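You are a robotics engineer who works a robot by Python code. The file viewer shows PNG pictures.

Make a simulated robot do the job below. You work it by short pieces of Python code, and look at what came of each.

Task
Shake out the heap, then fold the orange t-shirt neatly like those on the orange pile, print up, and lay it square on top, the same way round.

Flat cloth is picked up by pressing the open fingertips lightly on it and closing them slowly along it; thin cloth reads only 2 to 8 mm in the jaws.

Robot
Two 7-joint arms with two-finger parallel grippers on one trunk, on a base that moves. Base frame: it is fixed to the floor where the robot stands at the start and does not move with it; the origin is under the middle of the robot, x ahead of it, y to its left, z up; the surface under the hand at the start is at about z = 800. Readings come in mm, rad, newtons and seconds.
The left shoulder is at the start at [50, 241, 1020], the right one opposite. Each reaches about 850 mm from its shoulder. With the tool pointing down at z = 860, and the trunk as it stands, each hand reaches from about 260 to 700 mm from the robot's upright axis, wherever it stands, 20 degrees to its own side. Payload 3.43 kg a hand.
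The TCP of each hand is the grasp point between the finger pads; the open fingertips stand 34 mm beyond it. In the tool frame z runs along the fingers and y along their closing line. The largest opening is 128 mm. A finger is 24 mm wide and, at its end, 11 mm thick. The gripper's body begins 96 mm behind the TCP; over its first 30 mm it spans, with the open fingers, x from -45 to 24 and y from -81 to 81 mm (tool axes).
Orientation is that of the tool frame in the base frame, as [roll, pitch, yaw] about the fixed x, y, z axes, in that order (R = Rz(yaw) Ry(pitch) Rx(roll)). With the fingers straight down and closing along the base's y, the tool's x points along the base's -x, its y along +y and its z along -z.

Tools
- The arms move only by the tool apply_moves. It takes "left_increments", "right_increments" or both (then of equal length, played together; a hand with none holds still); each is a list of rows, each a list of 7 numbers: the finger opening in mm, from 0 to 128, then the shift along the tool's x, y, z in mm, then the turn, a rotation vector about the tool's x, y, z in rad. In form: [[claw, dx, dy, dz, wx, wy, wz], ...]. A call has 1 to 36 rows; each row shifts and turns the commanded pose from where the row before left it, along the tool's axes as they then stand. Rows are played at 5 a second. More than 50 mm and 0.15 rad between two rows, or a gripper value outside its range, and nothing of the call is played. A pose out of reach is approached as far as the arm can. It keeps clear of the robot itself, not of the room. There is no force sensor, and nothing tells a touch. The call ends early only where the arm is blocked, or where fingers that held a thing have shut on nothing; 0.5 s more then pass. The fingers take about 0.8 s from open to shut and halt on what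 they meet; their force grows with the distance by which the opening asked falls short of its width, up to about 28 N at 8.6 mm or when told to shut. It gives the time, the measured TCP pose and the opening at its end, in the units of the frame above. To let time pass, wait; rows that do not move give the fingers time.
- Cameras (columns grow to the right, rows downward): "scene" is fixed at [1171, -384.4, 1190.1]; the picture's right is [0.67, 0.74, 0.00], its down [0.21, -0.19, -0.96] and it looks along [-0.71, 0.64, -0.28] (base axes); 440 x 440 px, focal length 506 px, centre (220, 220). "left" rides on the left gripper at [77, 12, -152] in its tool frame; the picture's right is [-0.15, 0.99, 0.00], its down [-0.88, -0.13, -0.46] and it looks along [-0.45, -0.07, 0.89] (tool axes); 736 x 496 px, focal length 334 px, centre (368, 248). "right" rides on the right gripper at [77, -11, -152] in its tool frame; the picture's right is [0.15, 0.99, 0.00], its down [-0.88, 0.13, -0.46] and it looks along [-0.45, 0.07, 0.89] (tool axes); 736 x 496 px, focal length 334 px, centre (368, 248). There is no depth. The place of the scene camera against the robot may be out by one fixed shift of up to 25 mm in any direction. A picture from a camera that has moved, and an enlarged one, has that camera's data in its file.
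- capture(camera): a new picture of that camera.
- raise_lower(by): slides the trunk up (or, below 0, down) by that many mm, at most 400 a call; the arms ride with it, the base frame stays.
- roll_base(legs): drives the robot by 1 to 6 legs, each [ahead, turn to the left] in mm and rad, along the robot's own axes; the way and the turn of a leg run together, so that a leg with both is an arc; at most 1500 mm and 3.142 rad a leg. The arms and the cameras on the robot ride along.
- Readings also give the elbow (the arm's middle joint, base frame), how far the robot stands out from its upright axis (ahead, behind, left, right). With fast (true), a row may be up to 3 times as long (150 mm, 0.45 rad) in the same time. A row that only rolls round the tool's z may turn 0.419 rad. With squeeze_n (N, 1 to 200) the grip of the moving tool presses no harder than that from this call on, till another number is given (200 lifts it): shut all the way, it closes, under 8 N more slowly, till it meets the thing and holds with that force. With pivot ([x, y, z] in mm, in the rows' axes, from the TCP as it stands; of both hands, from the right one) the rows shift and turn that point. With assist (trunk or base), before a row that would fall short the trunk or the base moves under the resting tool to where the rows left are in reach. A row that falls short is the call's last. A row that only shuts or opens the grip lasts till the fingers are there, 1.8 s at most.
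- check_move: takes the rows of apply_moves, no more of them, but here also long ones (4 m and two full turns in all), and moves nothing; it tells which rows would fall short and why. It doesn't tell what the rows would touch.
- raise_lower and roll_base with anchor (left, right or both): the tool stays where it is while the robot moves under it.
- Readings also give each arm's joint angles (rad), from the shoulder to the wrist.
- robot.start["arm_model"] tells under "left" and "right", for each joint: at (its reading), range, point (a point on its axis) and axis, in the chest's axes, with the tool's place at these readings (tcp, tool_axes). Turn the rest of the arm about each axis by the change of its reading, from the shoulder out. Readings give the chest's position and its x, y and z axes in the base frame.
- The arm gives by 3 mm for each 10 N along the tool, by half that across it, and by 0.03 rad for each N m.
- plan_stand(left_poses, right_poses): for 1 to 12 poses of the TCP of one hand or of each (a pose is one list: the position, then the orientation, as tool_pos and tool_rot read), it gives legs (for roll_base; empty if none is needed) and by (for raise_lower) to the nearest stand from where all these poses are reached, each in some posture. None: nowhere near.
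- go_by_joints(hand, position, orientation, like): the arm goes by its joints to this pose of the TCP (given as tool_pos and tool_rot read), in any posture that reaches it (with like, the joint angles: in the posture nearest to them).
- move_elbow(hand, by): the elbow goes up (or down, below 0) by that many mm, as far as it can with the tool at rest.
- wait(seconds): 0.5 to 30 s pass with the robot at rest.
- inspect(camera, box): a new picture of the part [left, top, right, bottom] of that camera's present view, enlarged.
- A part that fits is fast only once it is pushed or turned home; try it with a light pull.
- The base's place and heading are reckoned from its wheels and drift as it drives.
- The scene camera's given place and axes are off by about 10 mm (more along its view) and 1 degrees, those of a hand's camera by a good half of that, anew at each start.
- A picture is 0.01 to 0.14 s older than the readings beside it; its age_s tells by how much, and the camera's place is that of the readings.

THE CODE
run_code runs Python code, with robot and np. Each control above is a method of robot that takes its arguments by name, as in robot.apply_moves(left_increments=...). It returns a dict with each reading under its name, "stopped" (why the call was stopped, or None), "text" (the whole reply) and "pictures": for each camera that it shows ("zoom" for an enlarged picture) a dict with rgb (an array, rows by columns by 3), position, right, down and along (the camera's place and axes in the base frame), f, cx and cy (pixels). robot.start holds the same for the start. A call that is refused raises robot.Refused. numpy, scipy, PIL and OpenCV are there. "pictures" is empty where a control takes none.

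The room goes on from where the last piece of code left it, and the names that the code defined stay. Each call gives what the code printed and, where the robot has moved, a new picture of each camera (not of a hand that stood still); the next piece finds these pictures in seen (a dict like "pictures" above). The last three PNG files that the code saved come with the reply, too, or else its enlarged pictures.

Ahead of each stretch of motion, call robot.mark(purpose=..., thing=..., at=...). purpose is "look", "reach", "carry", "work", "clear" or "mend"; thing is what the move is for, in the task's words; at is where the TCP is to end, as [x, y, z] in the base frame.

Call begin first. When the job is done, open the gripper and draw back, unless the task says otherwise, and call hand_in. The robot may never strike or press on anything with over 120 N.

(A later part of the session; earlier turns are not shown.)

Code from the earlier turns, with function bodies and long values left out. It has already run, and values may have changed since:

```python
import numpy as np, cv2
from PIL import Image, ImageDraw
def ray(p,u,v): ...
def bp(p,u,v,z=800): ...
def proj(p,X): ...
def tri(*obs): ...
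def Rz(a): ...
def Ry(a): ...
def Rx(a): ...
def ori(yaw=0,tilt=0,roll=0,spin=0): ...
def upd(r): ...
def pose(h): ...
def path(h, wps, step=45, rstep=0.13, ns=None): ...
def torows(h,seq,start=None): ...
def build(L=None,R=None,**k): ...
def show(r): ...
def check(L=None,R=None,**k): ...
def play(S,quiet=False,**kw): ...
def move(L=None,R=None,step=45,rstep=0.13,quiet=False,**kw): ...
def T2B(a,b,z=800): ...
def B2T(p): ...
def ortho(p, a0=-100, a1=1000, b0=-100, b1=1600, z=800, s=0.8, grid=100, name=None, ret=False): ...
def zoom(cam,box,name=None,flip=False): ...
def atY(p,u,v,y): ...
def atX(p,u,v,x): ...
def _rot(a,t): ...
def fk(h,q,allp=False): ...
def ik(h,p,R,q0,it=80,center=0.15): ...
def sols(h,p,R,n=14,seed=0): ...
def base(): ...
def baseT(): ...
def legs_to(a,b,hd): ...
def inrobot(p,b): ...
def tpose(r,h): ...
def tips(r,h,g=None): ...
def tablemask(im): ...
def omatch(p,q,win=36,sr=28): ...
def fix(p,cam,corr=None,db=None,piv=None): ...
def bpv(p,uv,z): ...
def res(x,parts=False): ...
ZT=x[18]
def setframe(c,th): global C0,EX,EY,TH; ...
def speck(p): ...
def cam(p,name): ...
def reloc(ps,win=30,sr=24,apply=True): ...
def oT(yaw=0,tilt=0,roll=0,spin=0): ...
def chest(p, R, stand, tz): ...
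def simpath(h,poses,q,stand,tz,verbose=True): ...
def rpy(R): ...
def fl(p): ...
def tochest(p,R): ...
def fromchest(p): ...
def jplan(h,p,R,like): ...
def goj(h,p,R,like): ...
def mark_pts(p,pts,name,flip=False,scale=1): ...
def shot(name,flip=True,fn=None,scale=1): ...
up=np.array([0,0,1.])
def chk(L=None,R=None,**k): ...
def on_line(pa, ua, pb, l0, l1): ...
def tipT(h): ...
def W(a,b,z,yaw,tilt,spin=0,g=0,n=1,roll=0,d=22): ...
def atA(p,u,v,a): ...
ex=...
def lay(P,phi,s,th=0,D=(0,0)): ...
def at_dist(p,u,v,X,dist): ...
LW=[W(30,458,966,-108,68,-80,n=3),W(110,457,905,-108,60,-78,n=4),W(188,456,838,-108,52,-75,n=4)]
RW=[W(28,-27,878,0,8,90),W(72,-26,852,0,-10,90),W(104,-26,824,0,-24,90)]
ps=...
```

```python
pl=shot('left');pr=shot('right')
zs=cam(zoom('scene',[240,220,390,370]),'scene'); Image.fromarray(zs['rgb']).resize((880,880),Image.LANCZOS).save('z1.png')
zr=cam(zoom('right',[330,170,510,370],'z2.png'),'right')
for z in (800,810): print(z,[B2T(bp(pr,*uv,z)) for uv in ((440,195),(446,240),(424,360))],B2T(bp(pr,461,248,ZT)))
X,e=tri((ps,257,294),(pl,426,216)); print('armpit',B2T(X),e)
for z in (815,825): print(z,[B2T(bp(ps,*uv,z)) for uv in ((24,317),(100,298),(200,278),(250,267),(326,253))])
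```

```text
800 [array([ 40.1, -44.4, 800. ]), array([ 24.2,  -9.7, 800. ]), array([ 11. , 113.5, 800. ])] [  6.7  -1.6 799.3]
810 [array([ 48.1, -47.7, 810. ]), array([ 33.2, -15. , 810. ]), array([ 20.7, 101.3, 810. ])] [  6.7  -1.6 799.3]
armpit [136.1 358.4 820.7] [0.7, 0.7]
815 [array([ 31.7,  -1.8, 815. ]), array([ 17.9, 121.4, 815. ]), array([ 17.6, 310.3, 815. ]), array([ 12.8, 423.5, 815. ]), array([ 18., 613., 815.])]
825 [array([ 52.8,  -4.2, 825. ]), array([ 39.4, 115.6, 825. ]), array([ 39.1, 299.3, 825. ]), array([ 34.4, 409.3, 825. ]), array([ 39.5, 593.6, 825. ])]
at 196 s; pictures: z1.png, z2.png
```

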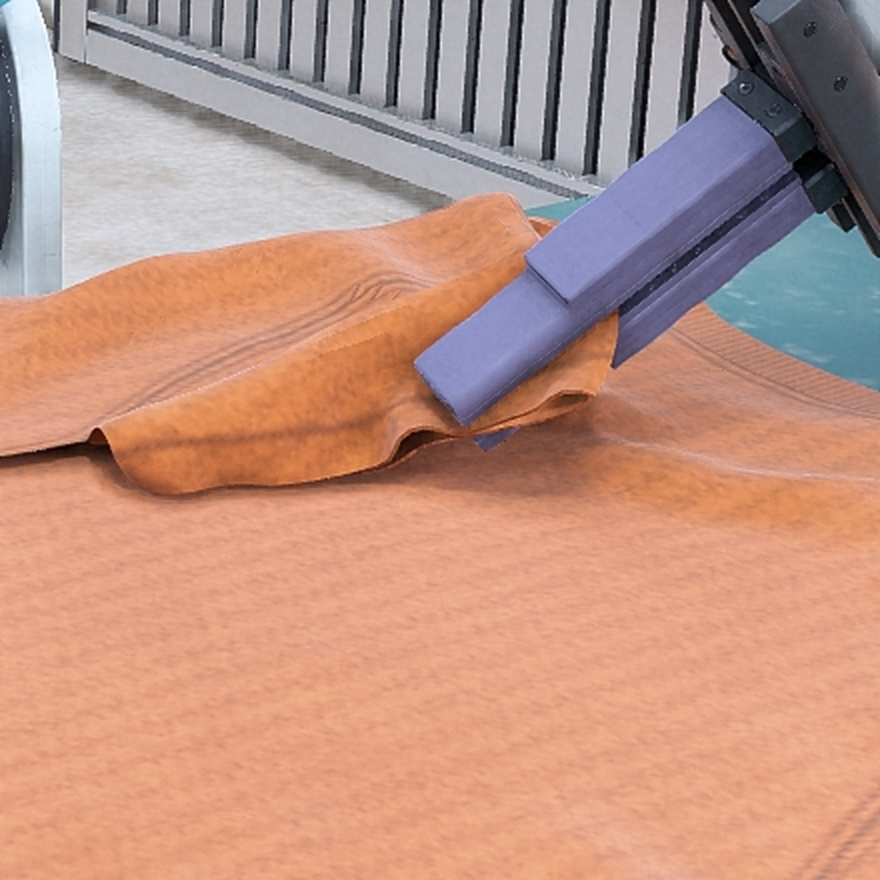

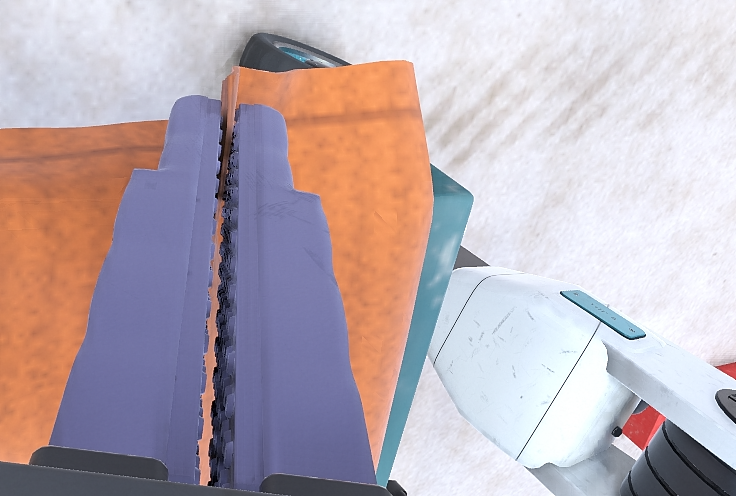

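```python
robot.mark(purpose='clear',thing='the near side of the orange t-shirt',at=fl(T2B(300,600,1120)))
pL,RL=pose('left');pR,RR=pose('right')
LW=[(pL+ex*10,None,0,1),(None,None,22,2),(pL+ex*10-RL[:,2]*75,None,26,3)]
RW=[(pR-ex*4,None,0,1),(None,None,24,2),(pR+ex*4-RR[:,2]*75,None,28,3)]
r=move(L=LW,R=RW,quiet=True)
LW=[W(300,600,1130,-105,5,0,g=50)];RW=[W(250,40,1130,90,5,0,g=50)]
if chk(L=LW,R=RW):
    robot.mark(purpose='reach',thing='the far sleeve and hem corner of the orange t-shirt',at=fl(LW[-1][0]))
    r=move(L=LW,R=RW)
    pl=shot('left');pr=shot('right');ps=shot('scene',fn='s0.png',scale=2)
    reloc([pl,pr])
    ortho(pl,-50,620,-80,760,z=806,s=1.3,grid=50,name='o1.png'); ortho(pr,-50,620,-80,760,z=806,s=1.3,grid=50,name='o2.png')
```

```text
12 every row is in reach
t 202.6 stopped None
  left [823.6, 381.9, 1151.6] [-3.138, 0.085, 1.093] gap 50.9 q [1.67, 0.812, -1.161, 1.222, 1.555, -2.014, -1.134] elb [647.0, 592.0, 1251.0]
  right [652.2, -155.3, 1152.4] [-3.135, 0.087, -1.782] gap 50.8 q [1.78, 0.229, -1.283, 0.529, 1.473, -1.904, -1.508] elb [371.0, -105.0, 1290.0]
  base [194.6, 313.2, -0.474] trunk [-390.0, 11.0]
reloc n 204 shift [ 2.1 -0.5] deg 0.17 res 1.5 -> 0.5
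at 203 s; pictures: scene, right, left, s0.png, o1.png, o2.png
```

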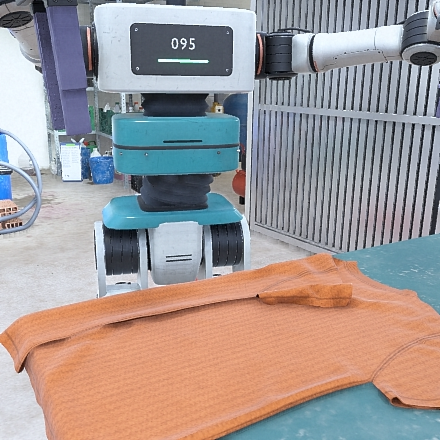

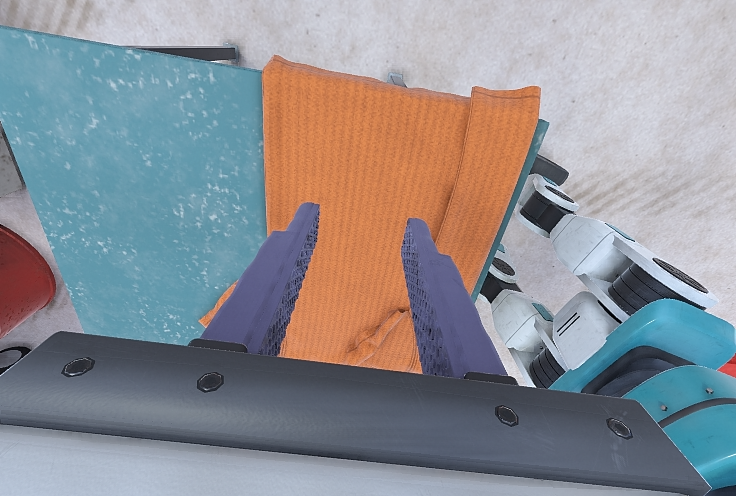

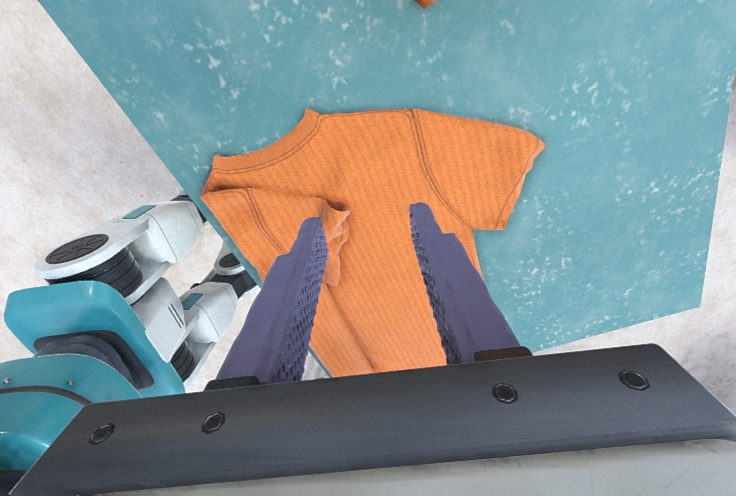

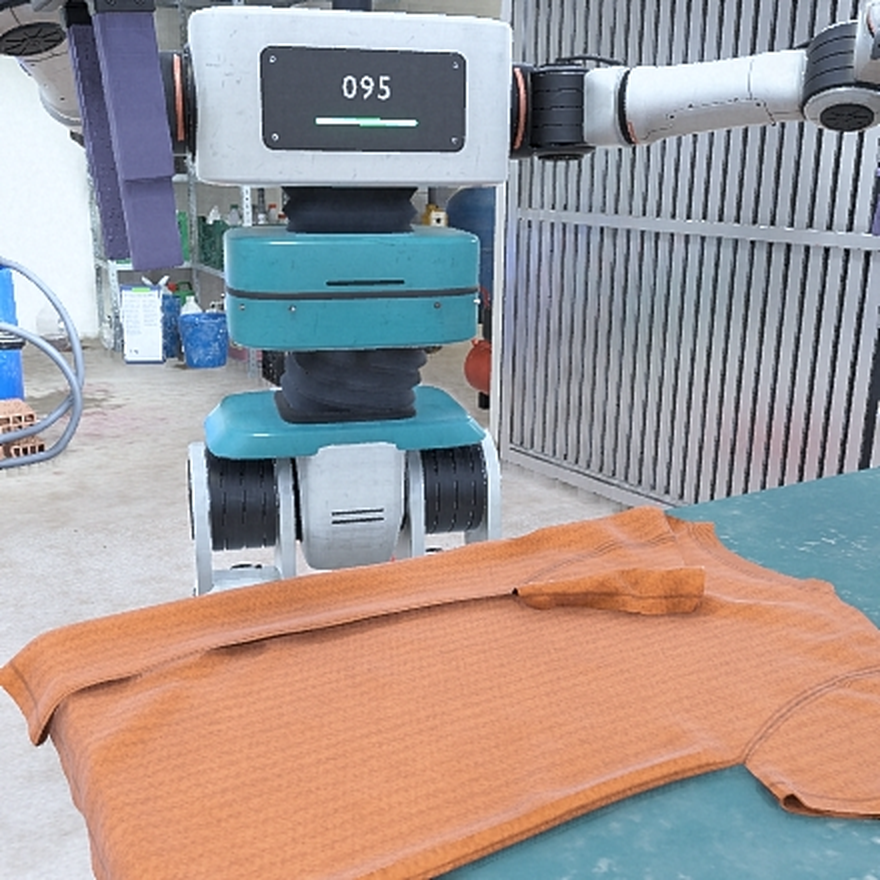

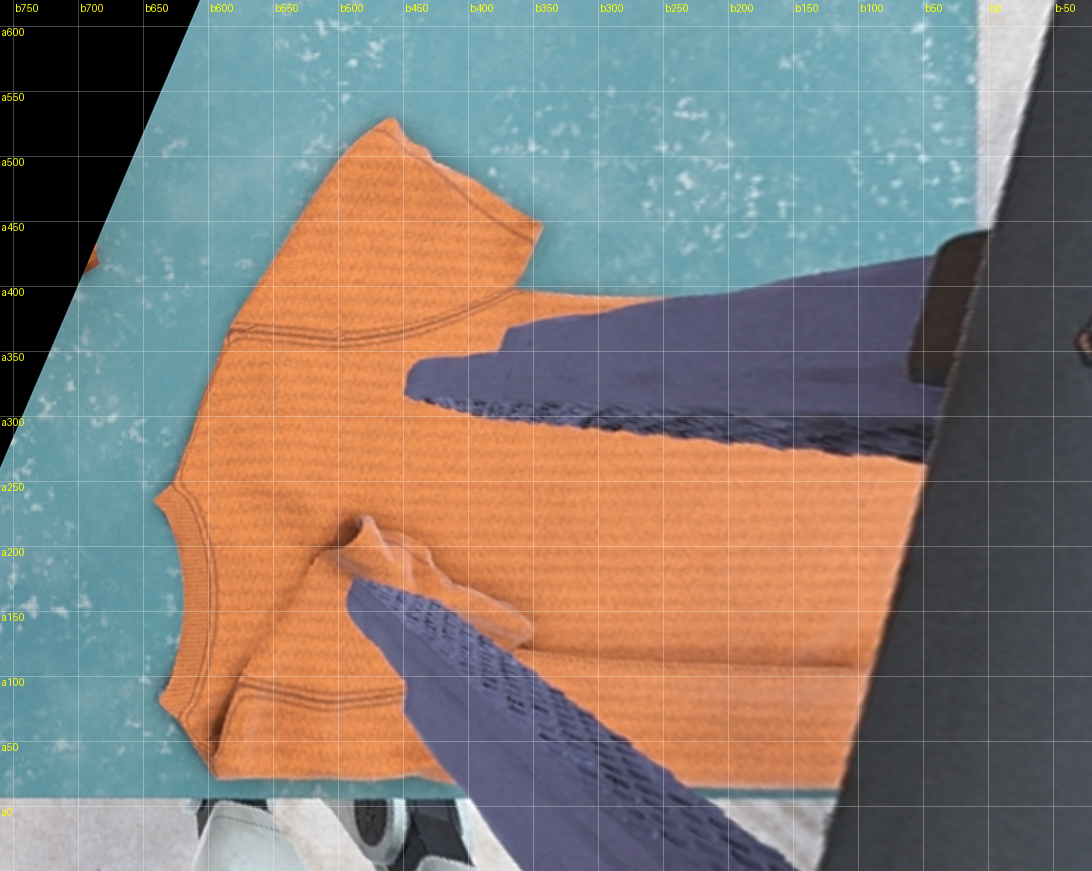

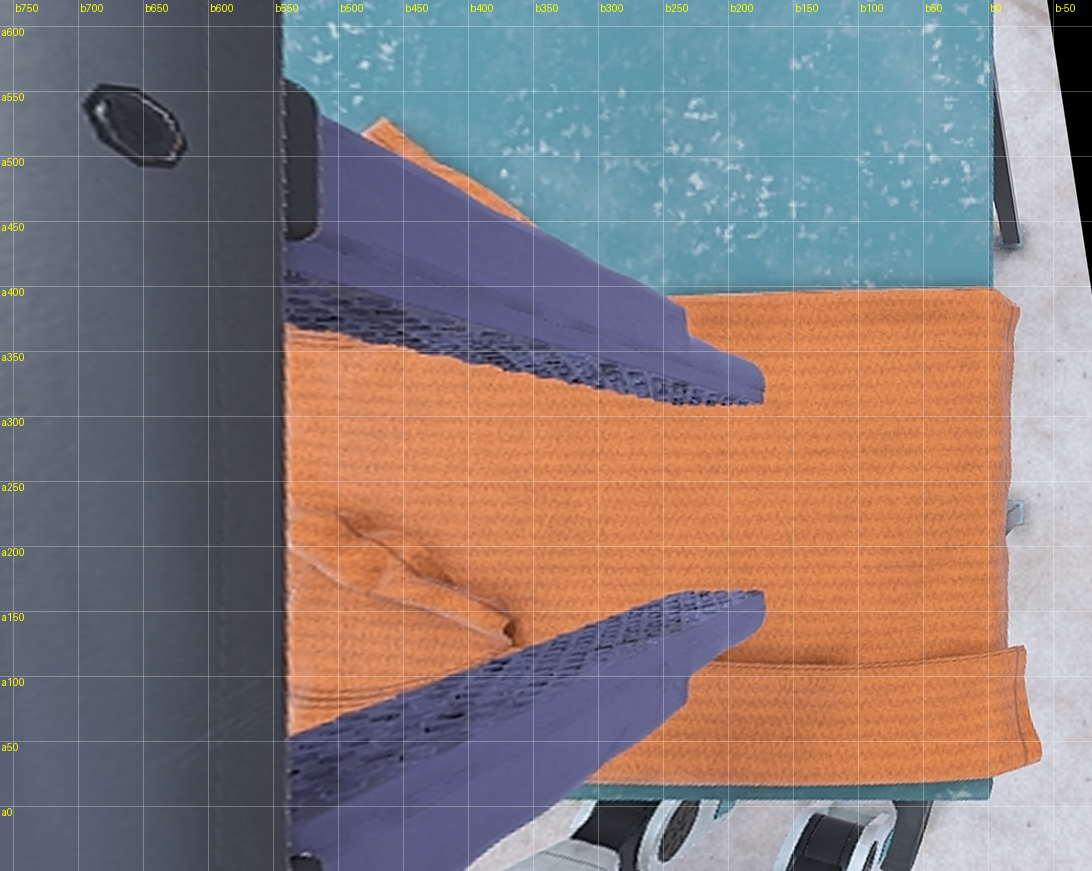

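```python
def PW(a,b,z,yaw,tilt=0,roll=0,g=0,n=1,spin=0):
    # fingertip centre at (a,b,z)
    return W(a,b,z,yaw,tilt,spin,g,n,roll,d=34)
robot.mark(purpose='reach',thing='the far sleeve and hem corner of the orange t-shirt',at=fl(T2B(490,445,835)))
r=upd(robot.roll_base(legs=[[122.,0.]])); print(baseT(),r['stopped'],tipT('left'),tipT('right'))
LW=[PW(489,446,880,-115,g=46)];RW=[PW(378,16,880,90,g=46)]
if chk(L=LW+[PW(489,446,800,-115,g=46)],R=RW+[PW(378,16,800,90,g=46)]):
    r=move(L=LW,R=RW)
    pl=shot('left');pr=shot('right'); reloc([pl,pr])
    ortho(pl,350,600,300,560,z=804,s=3,grid=25,name='o1.png'); ortho(pr,270,480,-60,160,z=804,s=3,grid=25,name='o2.png')
```

```text
[-182.8  369.   -15.3] None [ 420.9  565.2 1127.3] [ 366.9    7.7 1127.7]
9 every row is in reach
t 205.8 stopped None
  left [973.2, 192.5, 915.5] [3.136, -0.002, 0.922] gap 44.9 q [1.408, 0.396, -1.459, 0.789, 1.428, -1.494, -1.356] elb [763.0, 408.0, 1176.0]
  right [773.9, -204.3, 915.9] [-3.138, -0.002, -1.782] gap 47.8 q [1.388, 0.269, -1.382, 0.716, 1.349, -1.524, -1.4] elb [475.0, -172.0, 1170.0]
  base [302.2, 258.4, -0.48] trunk [-392.0, 9.0]
reloc n 37 shift [-0.4 -0.1] deg -0.03 res 1.0 -> 0.6
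at 206 s; pictures: scene, right, left, o1.png, o2.png
```

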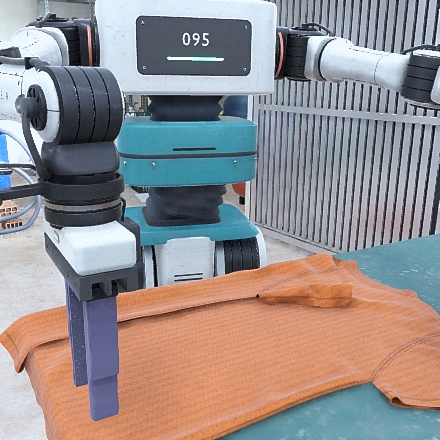

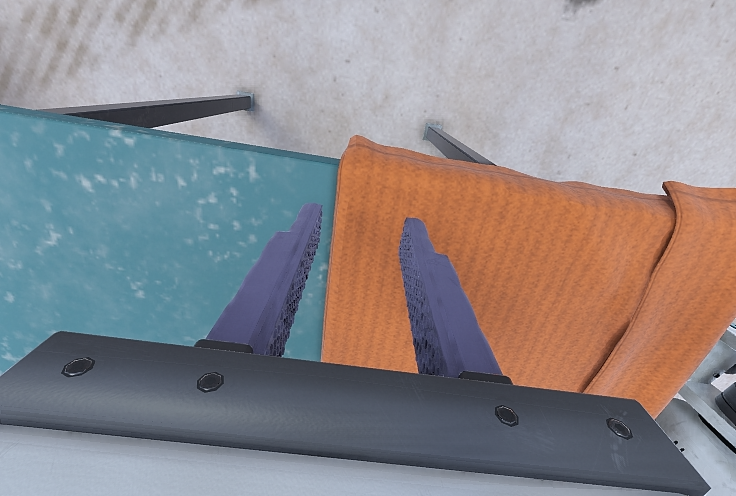

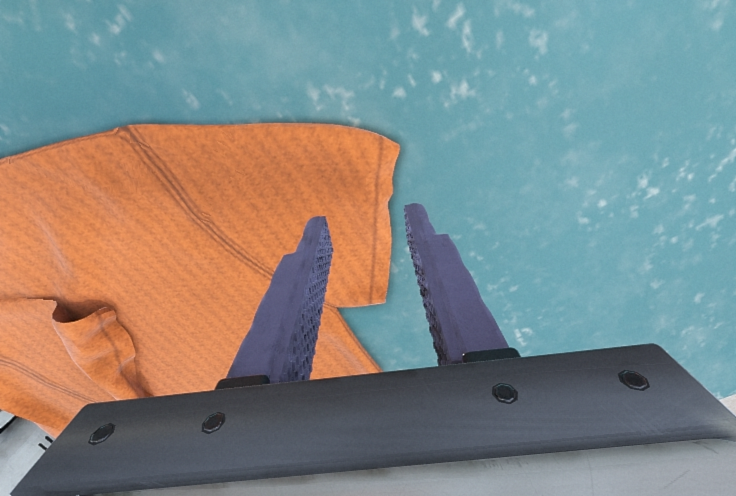

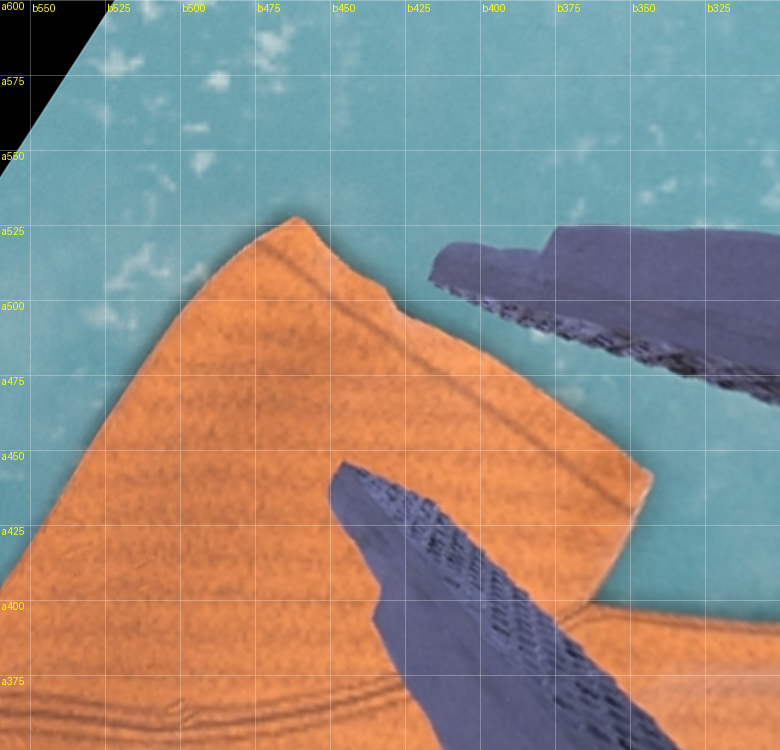

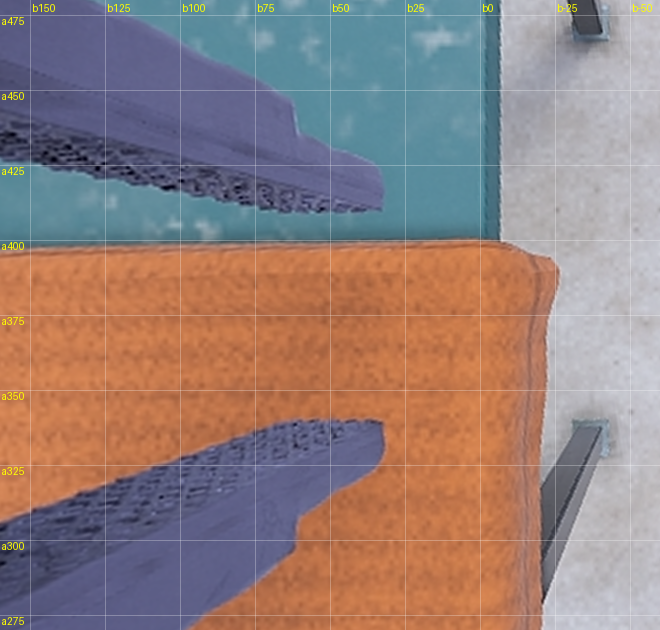

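```python
def ftip(h):
    p,R=pose(h); return B2T(p+R[:,2]*34)
LW=[PW(490,446,815,-115,g=46,n=2),PW(490,446,799.5,-115,g=46,n=2)];RW=[PW(380,12,815,90,g=46),PW(380,12,799.5,90,g=46)]
r=move(L=LW,R=RW,quiet=True); print(ftip('left'),ftip('right'),r['stopped'])
zoom('left',[290,150,450,258],'z1.png');zoom('right',[280,150,440,258],'z2.png')
```

```text
[489.3 446.9 802.6] [379.1  12.  802.3] None
at 208 s; pictures: scene, right, left, z1.png, z2.png
```

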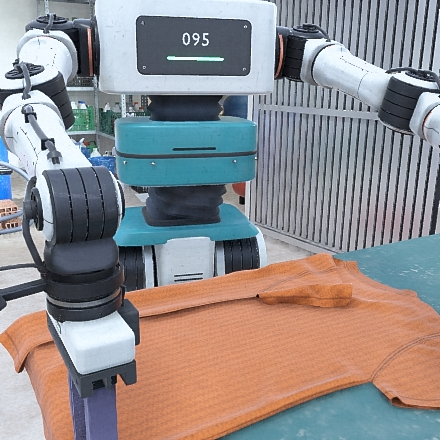

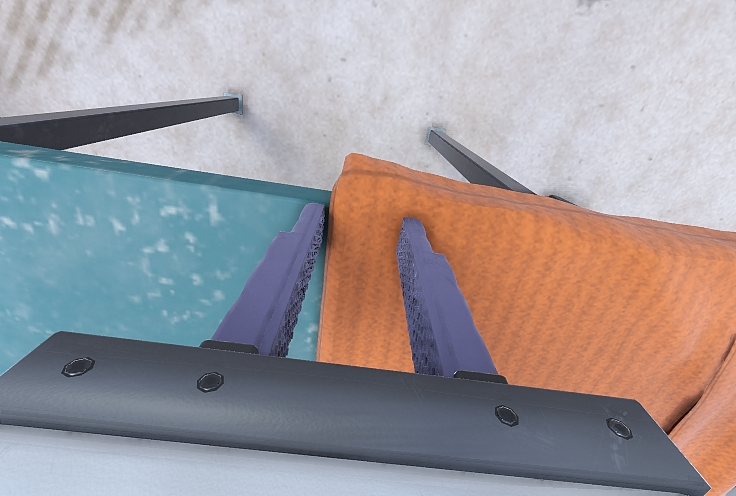

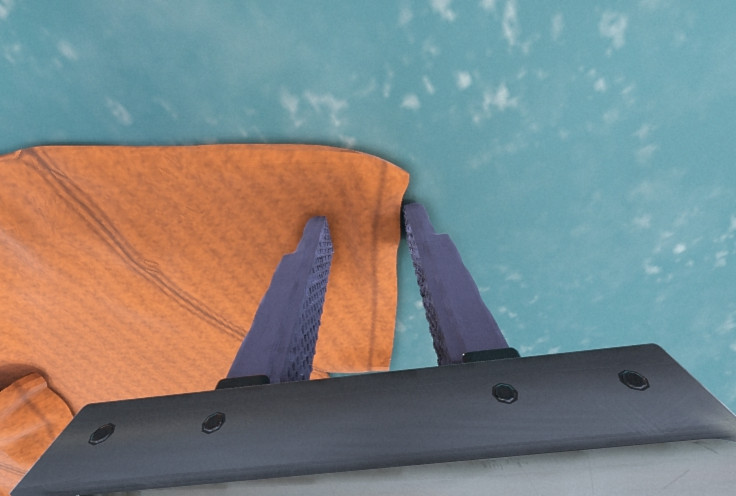

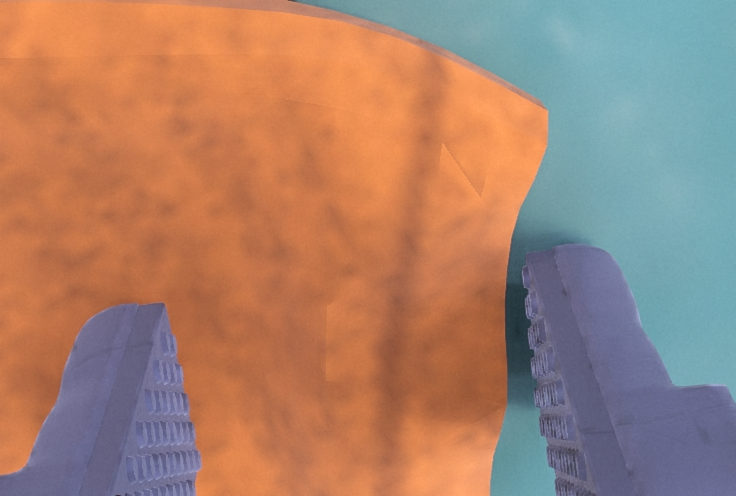

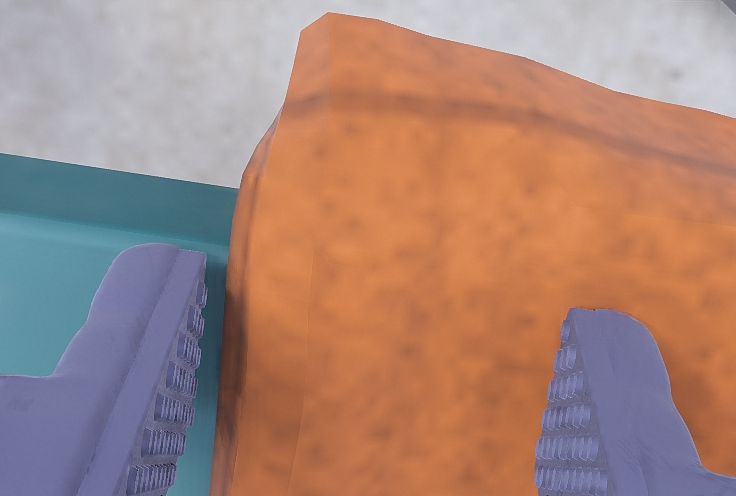

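```python
def pinch_seq(h,sg,g0,n=7,roll=3.0,dz=-1.5,keep=0.85):
    # sg: +1 if the outer finger is the tool's +y finger. The inner fingertip stays nearly where it is.
    p,R=pose(h); inner=p+R@np.array([0,-sg*g0/2,34])+up*dz; R1=R@Rx(sg*roll); yh=R[:,1]*np.array([1,1,0]); yh/=np.linalg.norm(yh)
    seq=[]; gs=list(np.linspace(g0,0,n+1))[1:]+[0]; gl=[g0]+gs[:-1]
    for g,gp in zip(gs,gl):
        pin=inner+sg*yh*(1-keep)*(g0-gp)/2
        seq.append((pin-R1@np.array([0,-sg*gp/2,34]),R1,g))
    return seq
r=play({'left':pinch_seq('left',1,46),'right':pinch_seq('right',-1,46)}); print(ftip('left'),ftip('right'))
zoom('left',[290,150,450,258],'z1.png');zoom('right',[280,150,440,258],'z2.png')
```

```text
t 209.6 stopped None
  left [963.0, 200.7, 836.2] [-3.091, -0.003, 0.918] gap 7.0 q [1.292, 0.305, -1.484, 0.6, 1.421, -1.407, -1.447] elb [750.0, 383.0, 1139.0]
  right [759.4, -205.6, 836.5] [3.131, 0.0, -1.782] gap 7.0 q [1.262, 0.248, -1.395, 0.646, 1.312, -1.401, -1.442] elb [471.0, -163.0, 1131.0]
  base [302.3, 258.4, -0.48] trunk [-392.0, 9.0]
[473.7 453.3 802.2] [361.9  12.3 802.5]
at 210 s; pictures: scene, right, left, z1.png, z2.png
```

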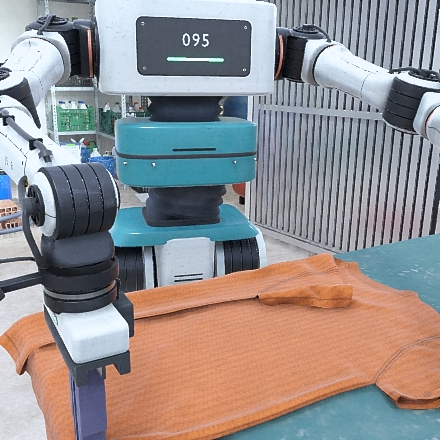

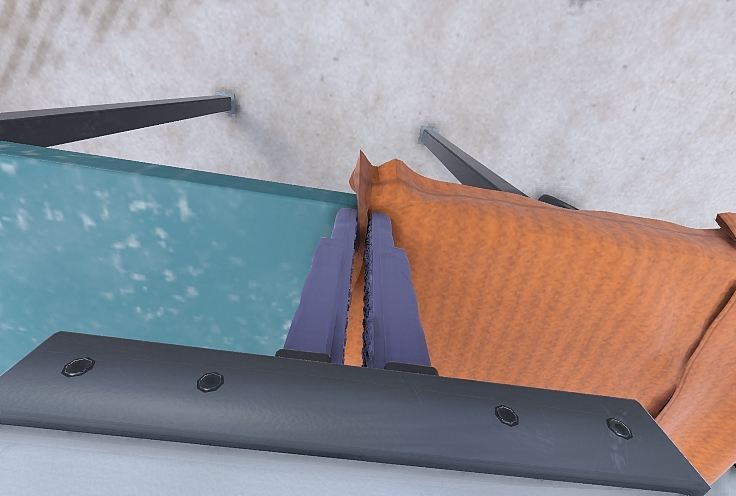

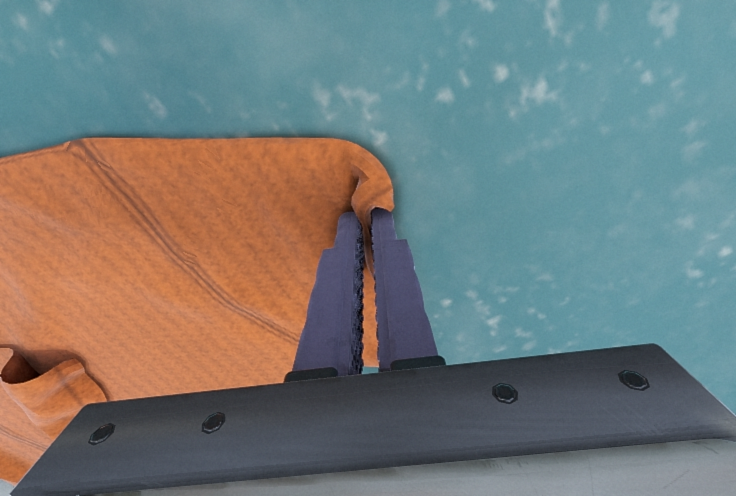

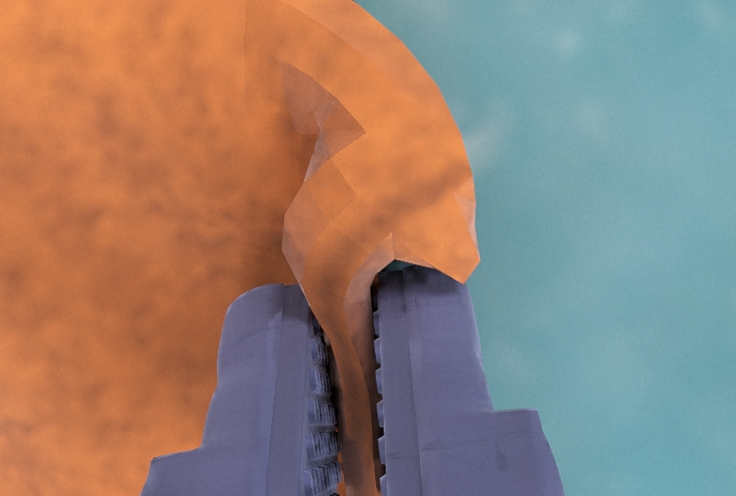

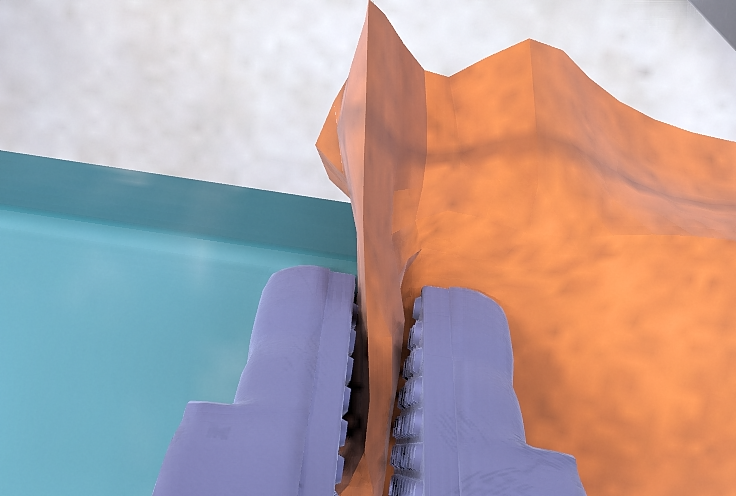

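```python
robot.mark(purpose='work',thing='the orange t-shirt: fold its far side in',at=fl(T2B(110,446,854)))
LW=[PW(452,455,850,0,-3,spin=-112,n=3),PW(385,457,922,0,-3,spin=-102,n=3),PW(310,458,955,0,0,spin=-90,n=3)]
RW=[PW(352,12,818,0,-3,spin=90),PW(330,12,843,0,-3,spin=90),PW(303,12,855,0,0,spin=90)]
if chk(L=LW,R=RW):
    r=move(L=LW,R=RW); shot('scene',fn='s0.png',scale=2)
    if not r['stopped'] and min(r['left_finger_gap'],r['right_finger_gap'])>2:
        r=upd(robot.roll_base(legs=[[-135.,0.]],anchor='both')); show(r); print(baseT(),ftip('left'),ftip('right'))
```

```text
9 every row is in reach
t 212.0 stopped None
  left [802.8, 242.6, 986.1] [-3.135, -0.002, 1.356] gap 3.4 q [1.424, 0.819, -1.375, 1.829, 1.503, -1.684, -0.311] elb [755.0, 537.0, 1191.0]
  right [700.6, -193.2, 885.5] [3.129, 0.002, -1.789] gap 2.8 q [1.279, 0.55, -1.391, 1.222, 1.335, -1.52, -1.173] elb [405.0, -229.0, 1145.0]
  base [302.2, 258.4, -0.48] trunk [-392.0, 9.0]
t 215.0 stopped None
  left [801.7, 242.8, 985.8] [-3.138, 0.002, 1.361] gap 3.4 q [1.463, 0.653, -1.398, 1.459, 1.477, -1.667, -0.51] elb [695.0, 523.0, 1195.0]
  right [700.2, -193.3, 886.0] [3.133, -0.002, -1.787] gap 2.8 q [1.356, 0.215, -1.368, 0.522, 1.332, -1.473, -1.531] elb [412.1, -122.0, 1158.0]
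  base [233.4, 293.3, -0.479] trunk [-391.0, 10.0]
[-257.4  388.5  -15.2] [308.6 459.4 951.8] [301.5  11.7 852. ]
at 215 s; pictures: scene, right, left, s0.png
```

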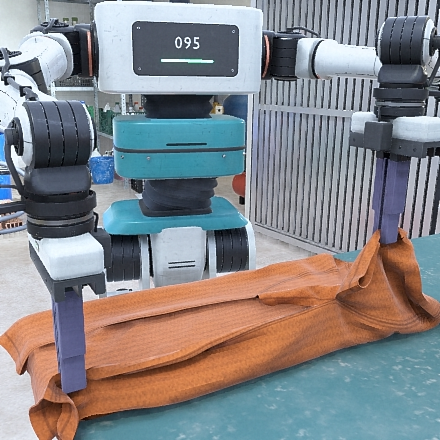

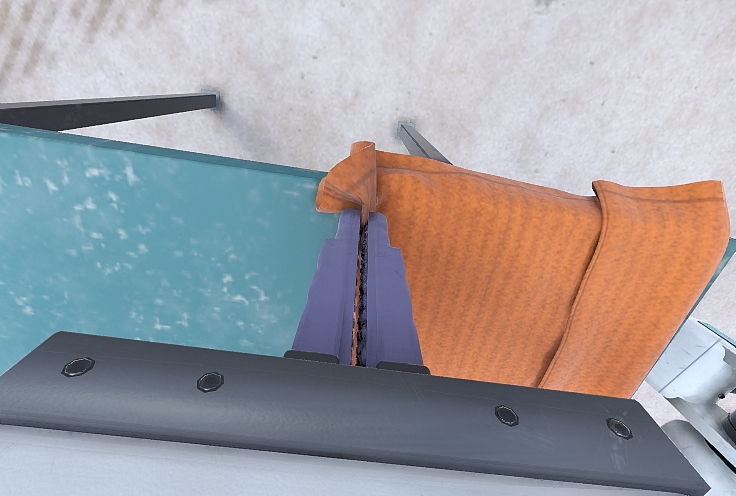

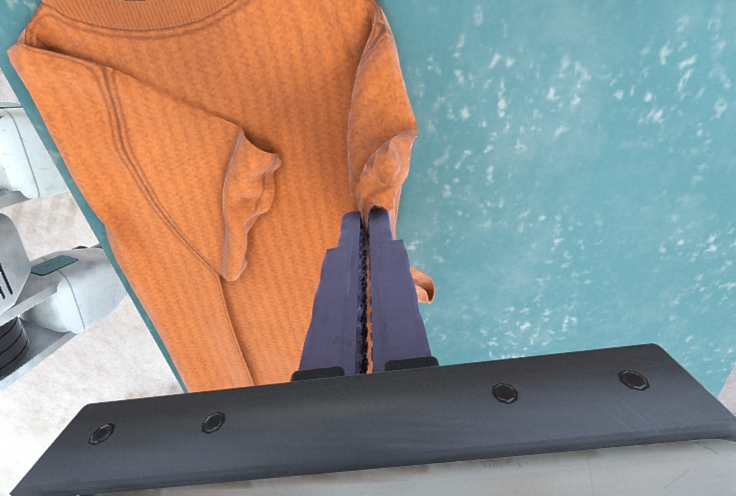

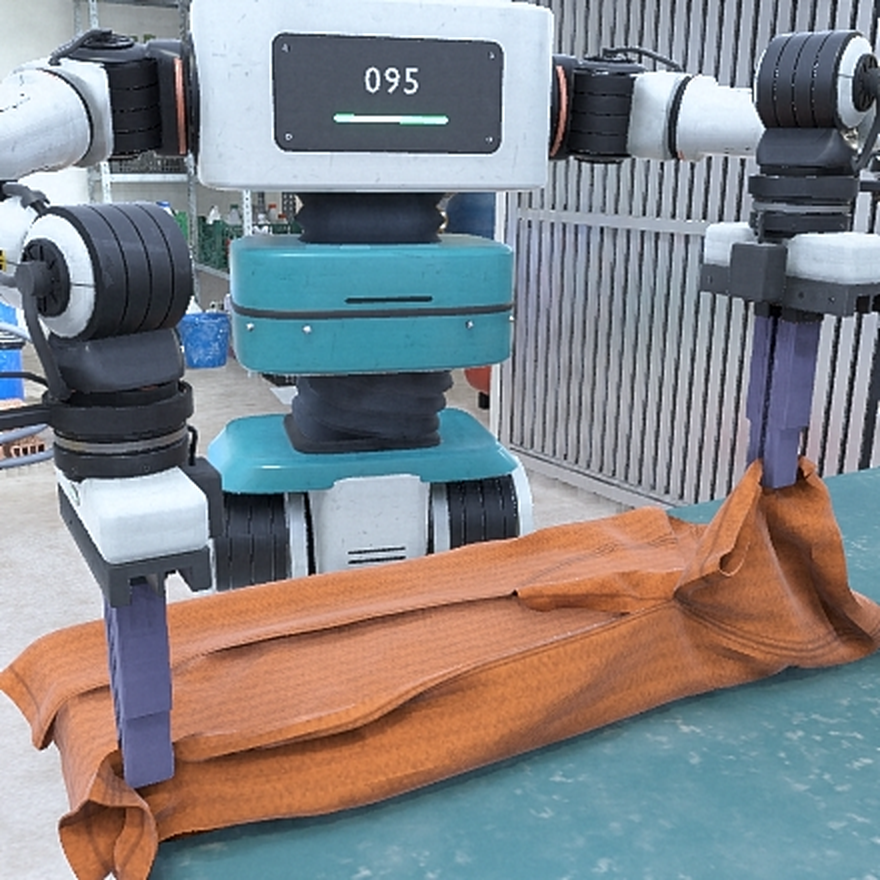

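```python
zs=cam(zoom('scene',[0,290,150,440]),'scene'); Image.fromarray(zs['rgb']).resize((880,880),Image.LANCZOS).save('z1.png')
zs=cam(zoom('scene',[290,210,440,360]),'scene'); Image.fromarray(zs['rgb']).resize((880,880),Image.LANCZOS).save('z2.png')
zoom('right',[280,125,440,233],'z3.png')
```

```text
at 216 s; pictures: z1.png, z2.png, z3.png
```

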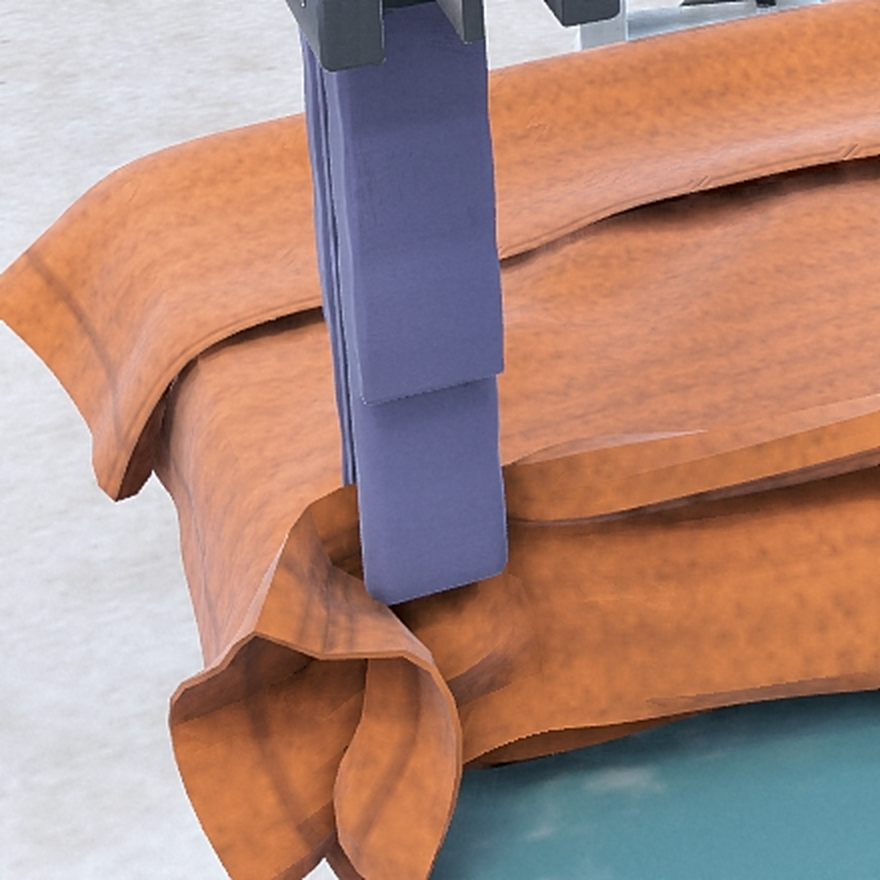

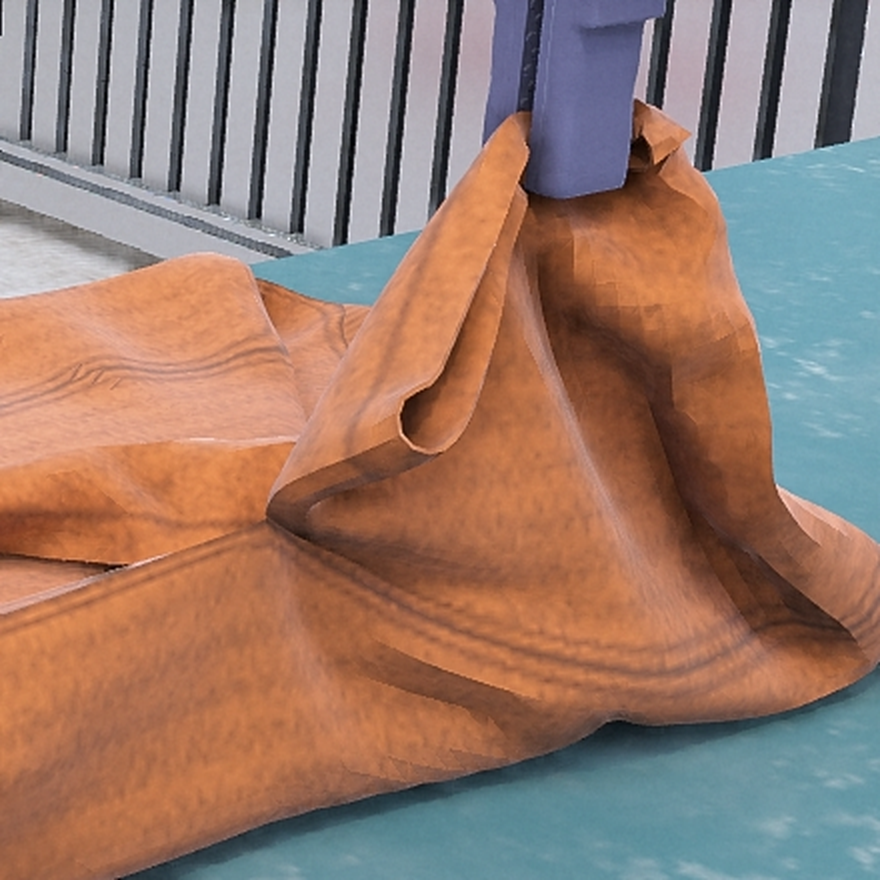

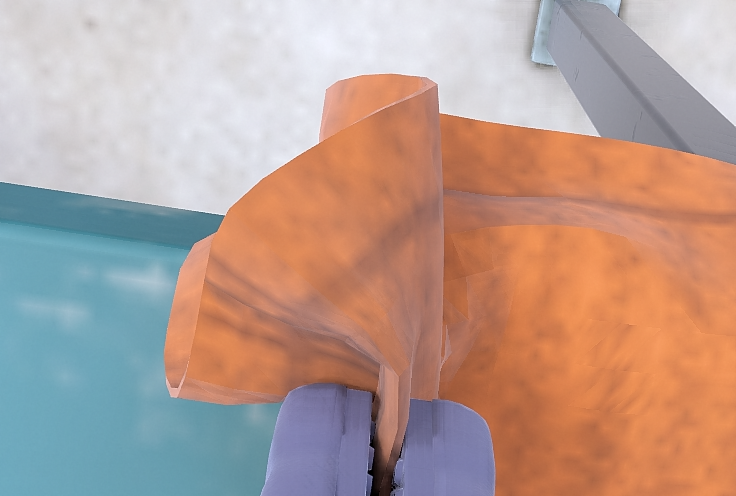

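```python
ps=shot('scene')
print([B2T(bp(ps,*uv,806)) for uv in ((80,419),(120,413),(160,406),(200,392),(260,372),(330,352),(395,333),(436,327))])
LW=[PW(220,457,905,12,18,spin=-90,n=4),PW(125,456,838,25,36,spin=-90,n=4)]
RW=[PW(265,12,840,0,22,spin=90),PW(228,12,818,0,42,spin=90)]
chk(L=LW,R=RW)
```

```text
[array([300.8,  14.5, 806. ]), array([311.9,  57.1, 806. ]), array([321.6, 102.1, 806. ]), array([319.5, 155.5, 806. ]), array([317.8, 244.3, 806. ]), array([322.5, 359. , 806. ]), array([326.7, 483.5, 806. ]), array([343.1, 555.4, 806. ])]
8 every row is in reach
at 216 s; pictures: scene
```

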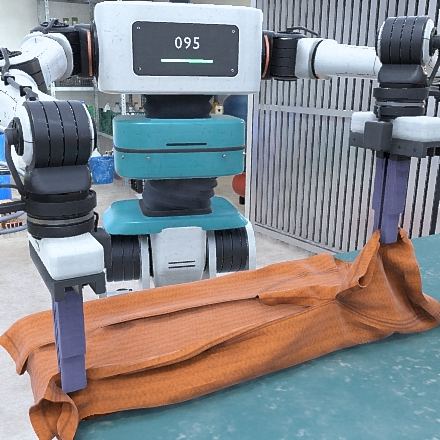

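```python
robot.mark(purpose='work',thing='the orange t-shirt: fold its far side in',at=fl(LW[-1][0]))
r=move(L=LW,R=RW)
ps=shot('scene',fn='s0.png',scale=2);pl=shot('left');pr=shot('right')
ortho(ps,0,450,-60,760,z=807,s=1.3,grid=50,name='o1.png')
```

```text
t 217.6 stopped None
  left [602.4, 274.2, 865.5] [2.513, -0.002, 1.792] gap 3.4 q [1.244, 0.384, -1.936, 2.232, 0.724, -1.951, 1.045] elb [678.0, 448.0, 1118.0]
  right [605.4, -172.9, 843.2] [-2.407, 0.0, -1.786] gap 2.8 q [0.855, 1.004, -1.337, 1.845, 0.524, -0.761, -0.661] elb [177.0, -230.0, 1103.0]
  base [233.2, 293.4, -0.479] trunk [-391.0, 10.0]
at 218 s; pictures: scene, right, left, s0.png, o1.png
```

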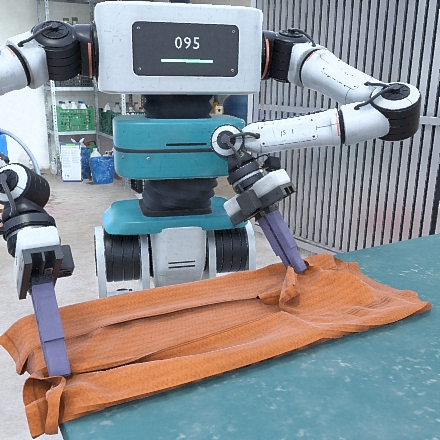

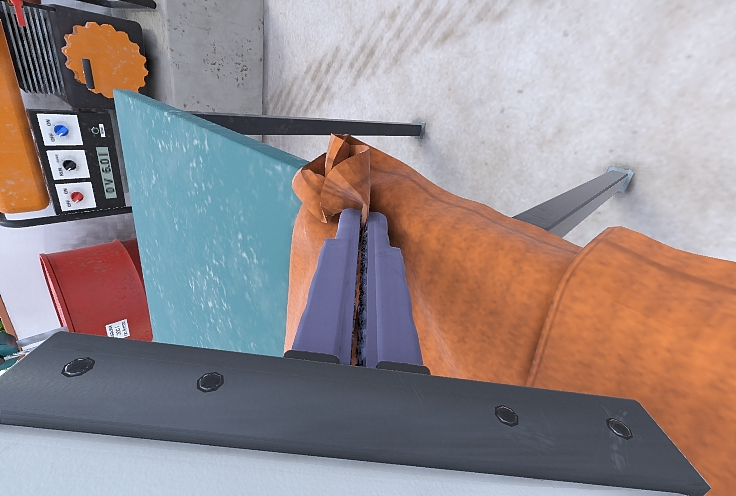

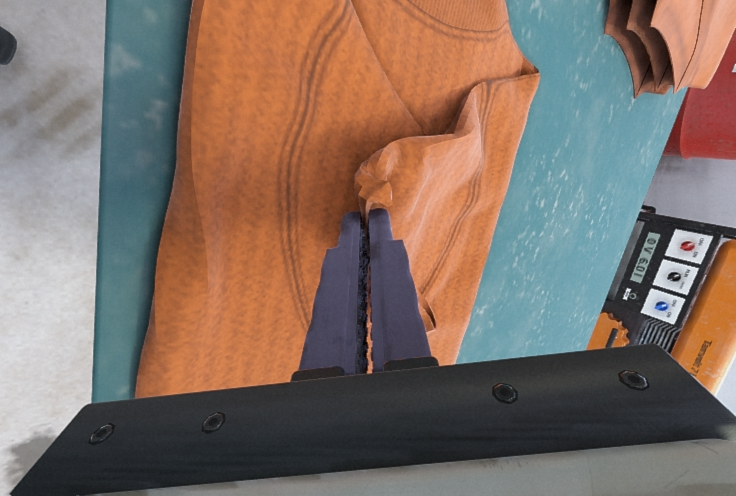

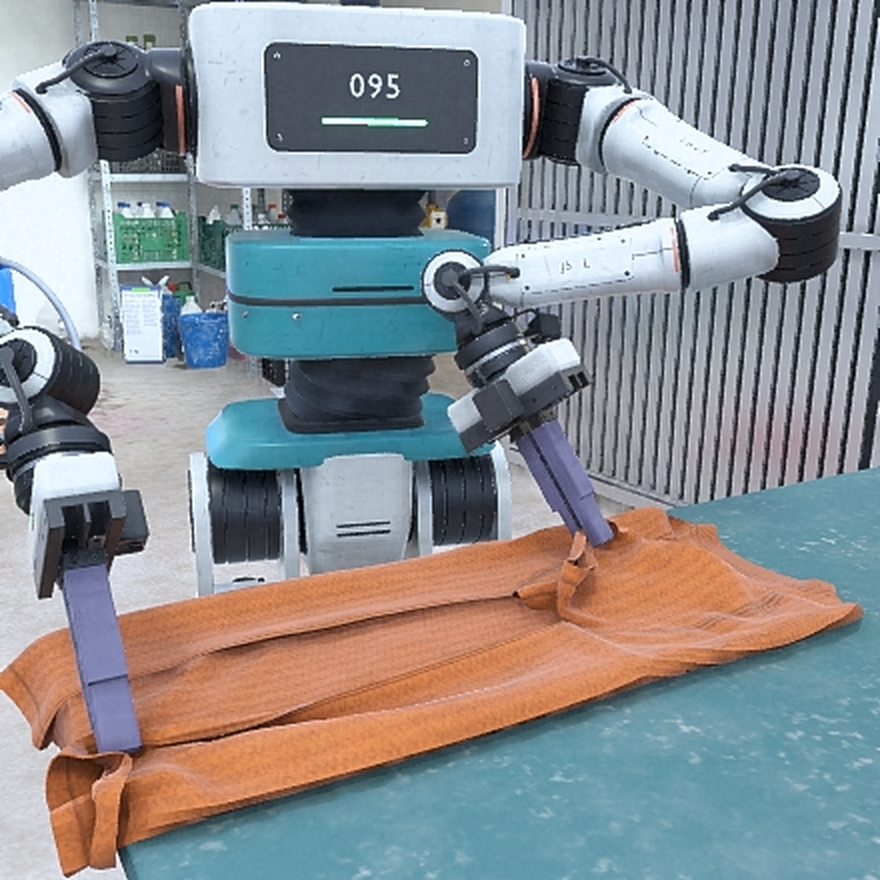

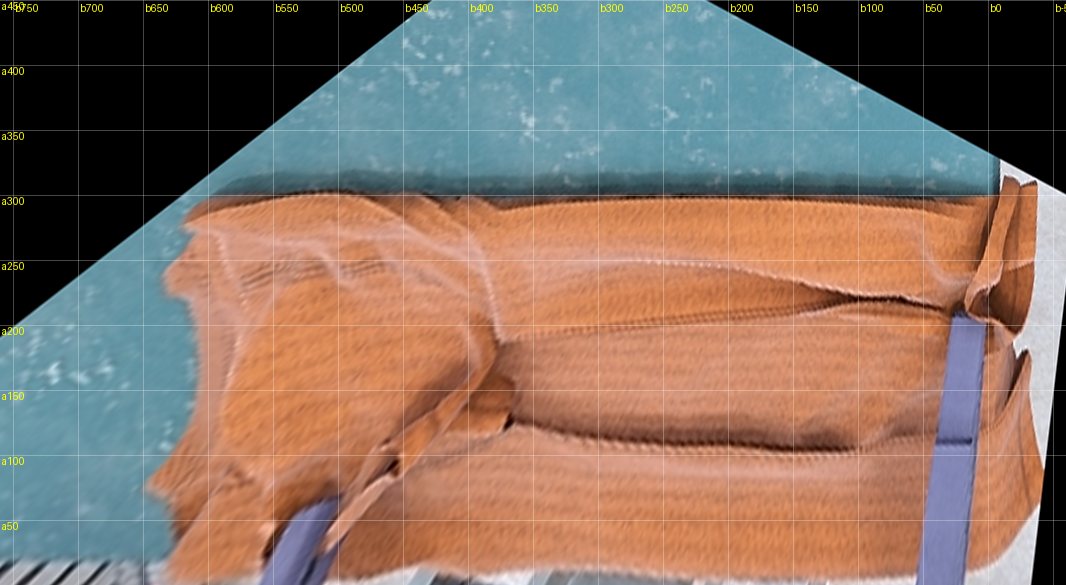

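```python
LW=[PW(112,454,832,22,33,spin=-90,n=2),PW(110,453,830,22,32,spin=-90,g=14,n=2),PW(70,440,832,15,20,spin=-90,g=16,n=4),PW(45,440,880,8,12,spin=-90,g=16,n=2)]
RW=[PW(220,12,816,0,45,spin=90),PW(218,12,816,0,45,spin=90,g=14),PW(175,12,817,0,45,spin=90,g=16),PW(145,12,865,0,38,spin=90,g=16)]
if chk(L=LW,R=RW):
    robot.mark(purpose='clear',thing='the far side of the orange t-shirt',at=fl(LW[-1][0]))
    r=move(L=LW,R=RW)
    ps=shot('scene',fn='s0.png',scale=2)
```

```text
10 every row is in reach
t 220.9 stopped None
  left [531.7, 279.8, 913.5] [2.927, 0.003, 1.501] gap 14.3 q [1.44, 0.555, -1.805, 2.48, 1.108, -1.627, 0.792] elb [695.0, 493.0, 1179.0]
  right [526.7, -155.2, 892.0] [-2.477, 0.003, -1.785] gap 14.6 q [0.85, 1.25, -1.29, 2.182, 0.632, -0.888, -0.653] elb [115.0, -240.0, 1147.0]
  base [233.2, 293.4, -0.479] trunk [-391.0, 10.0]
at 221 s; pictures: scene, right, left, s0.png
```

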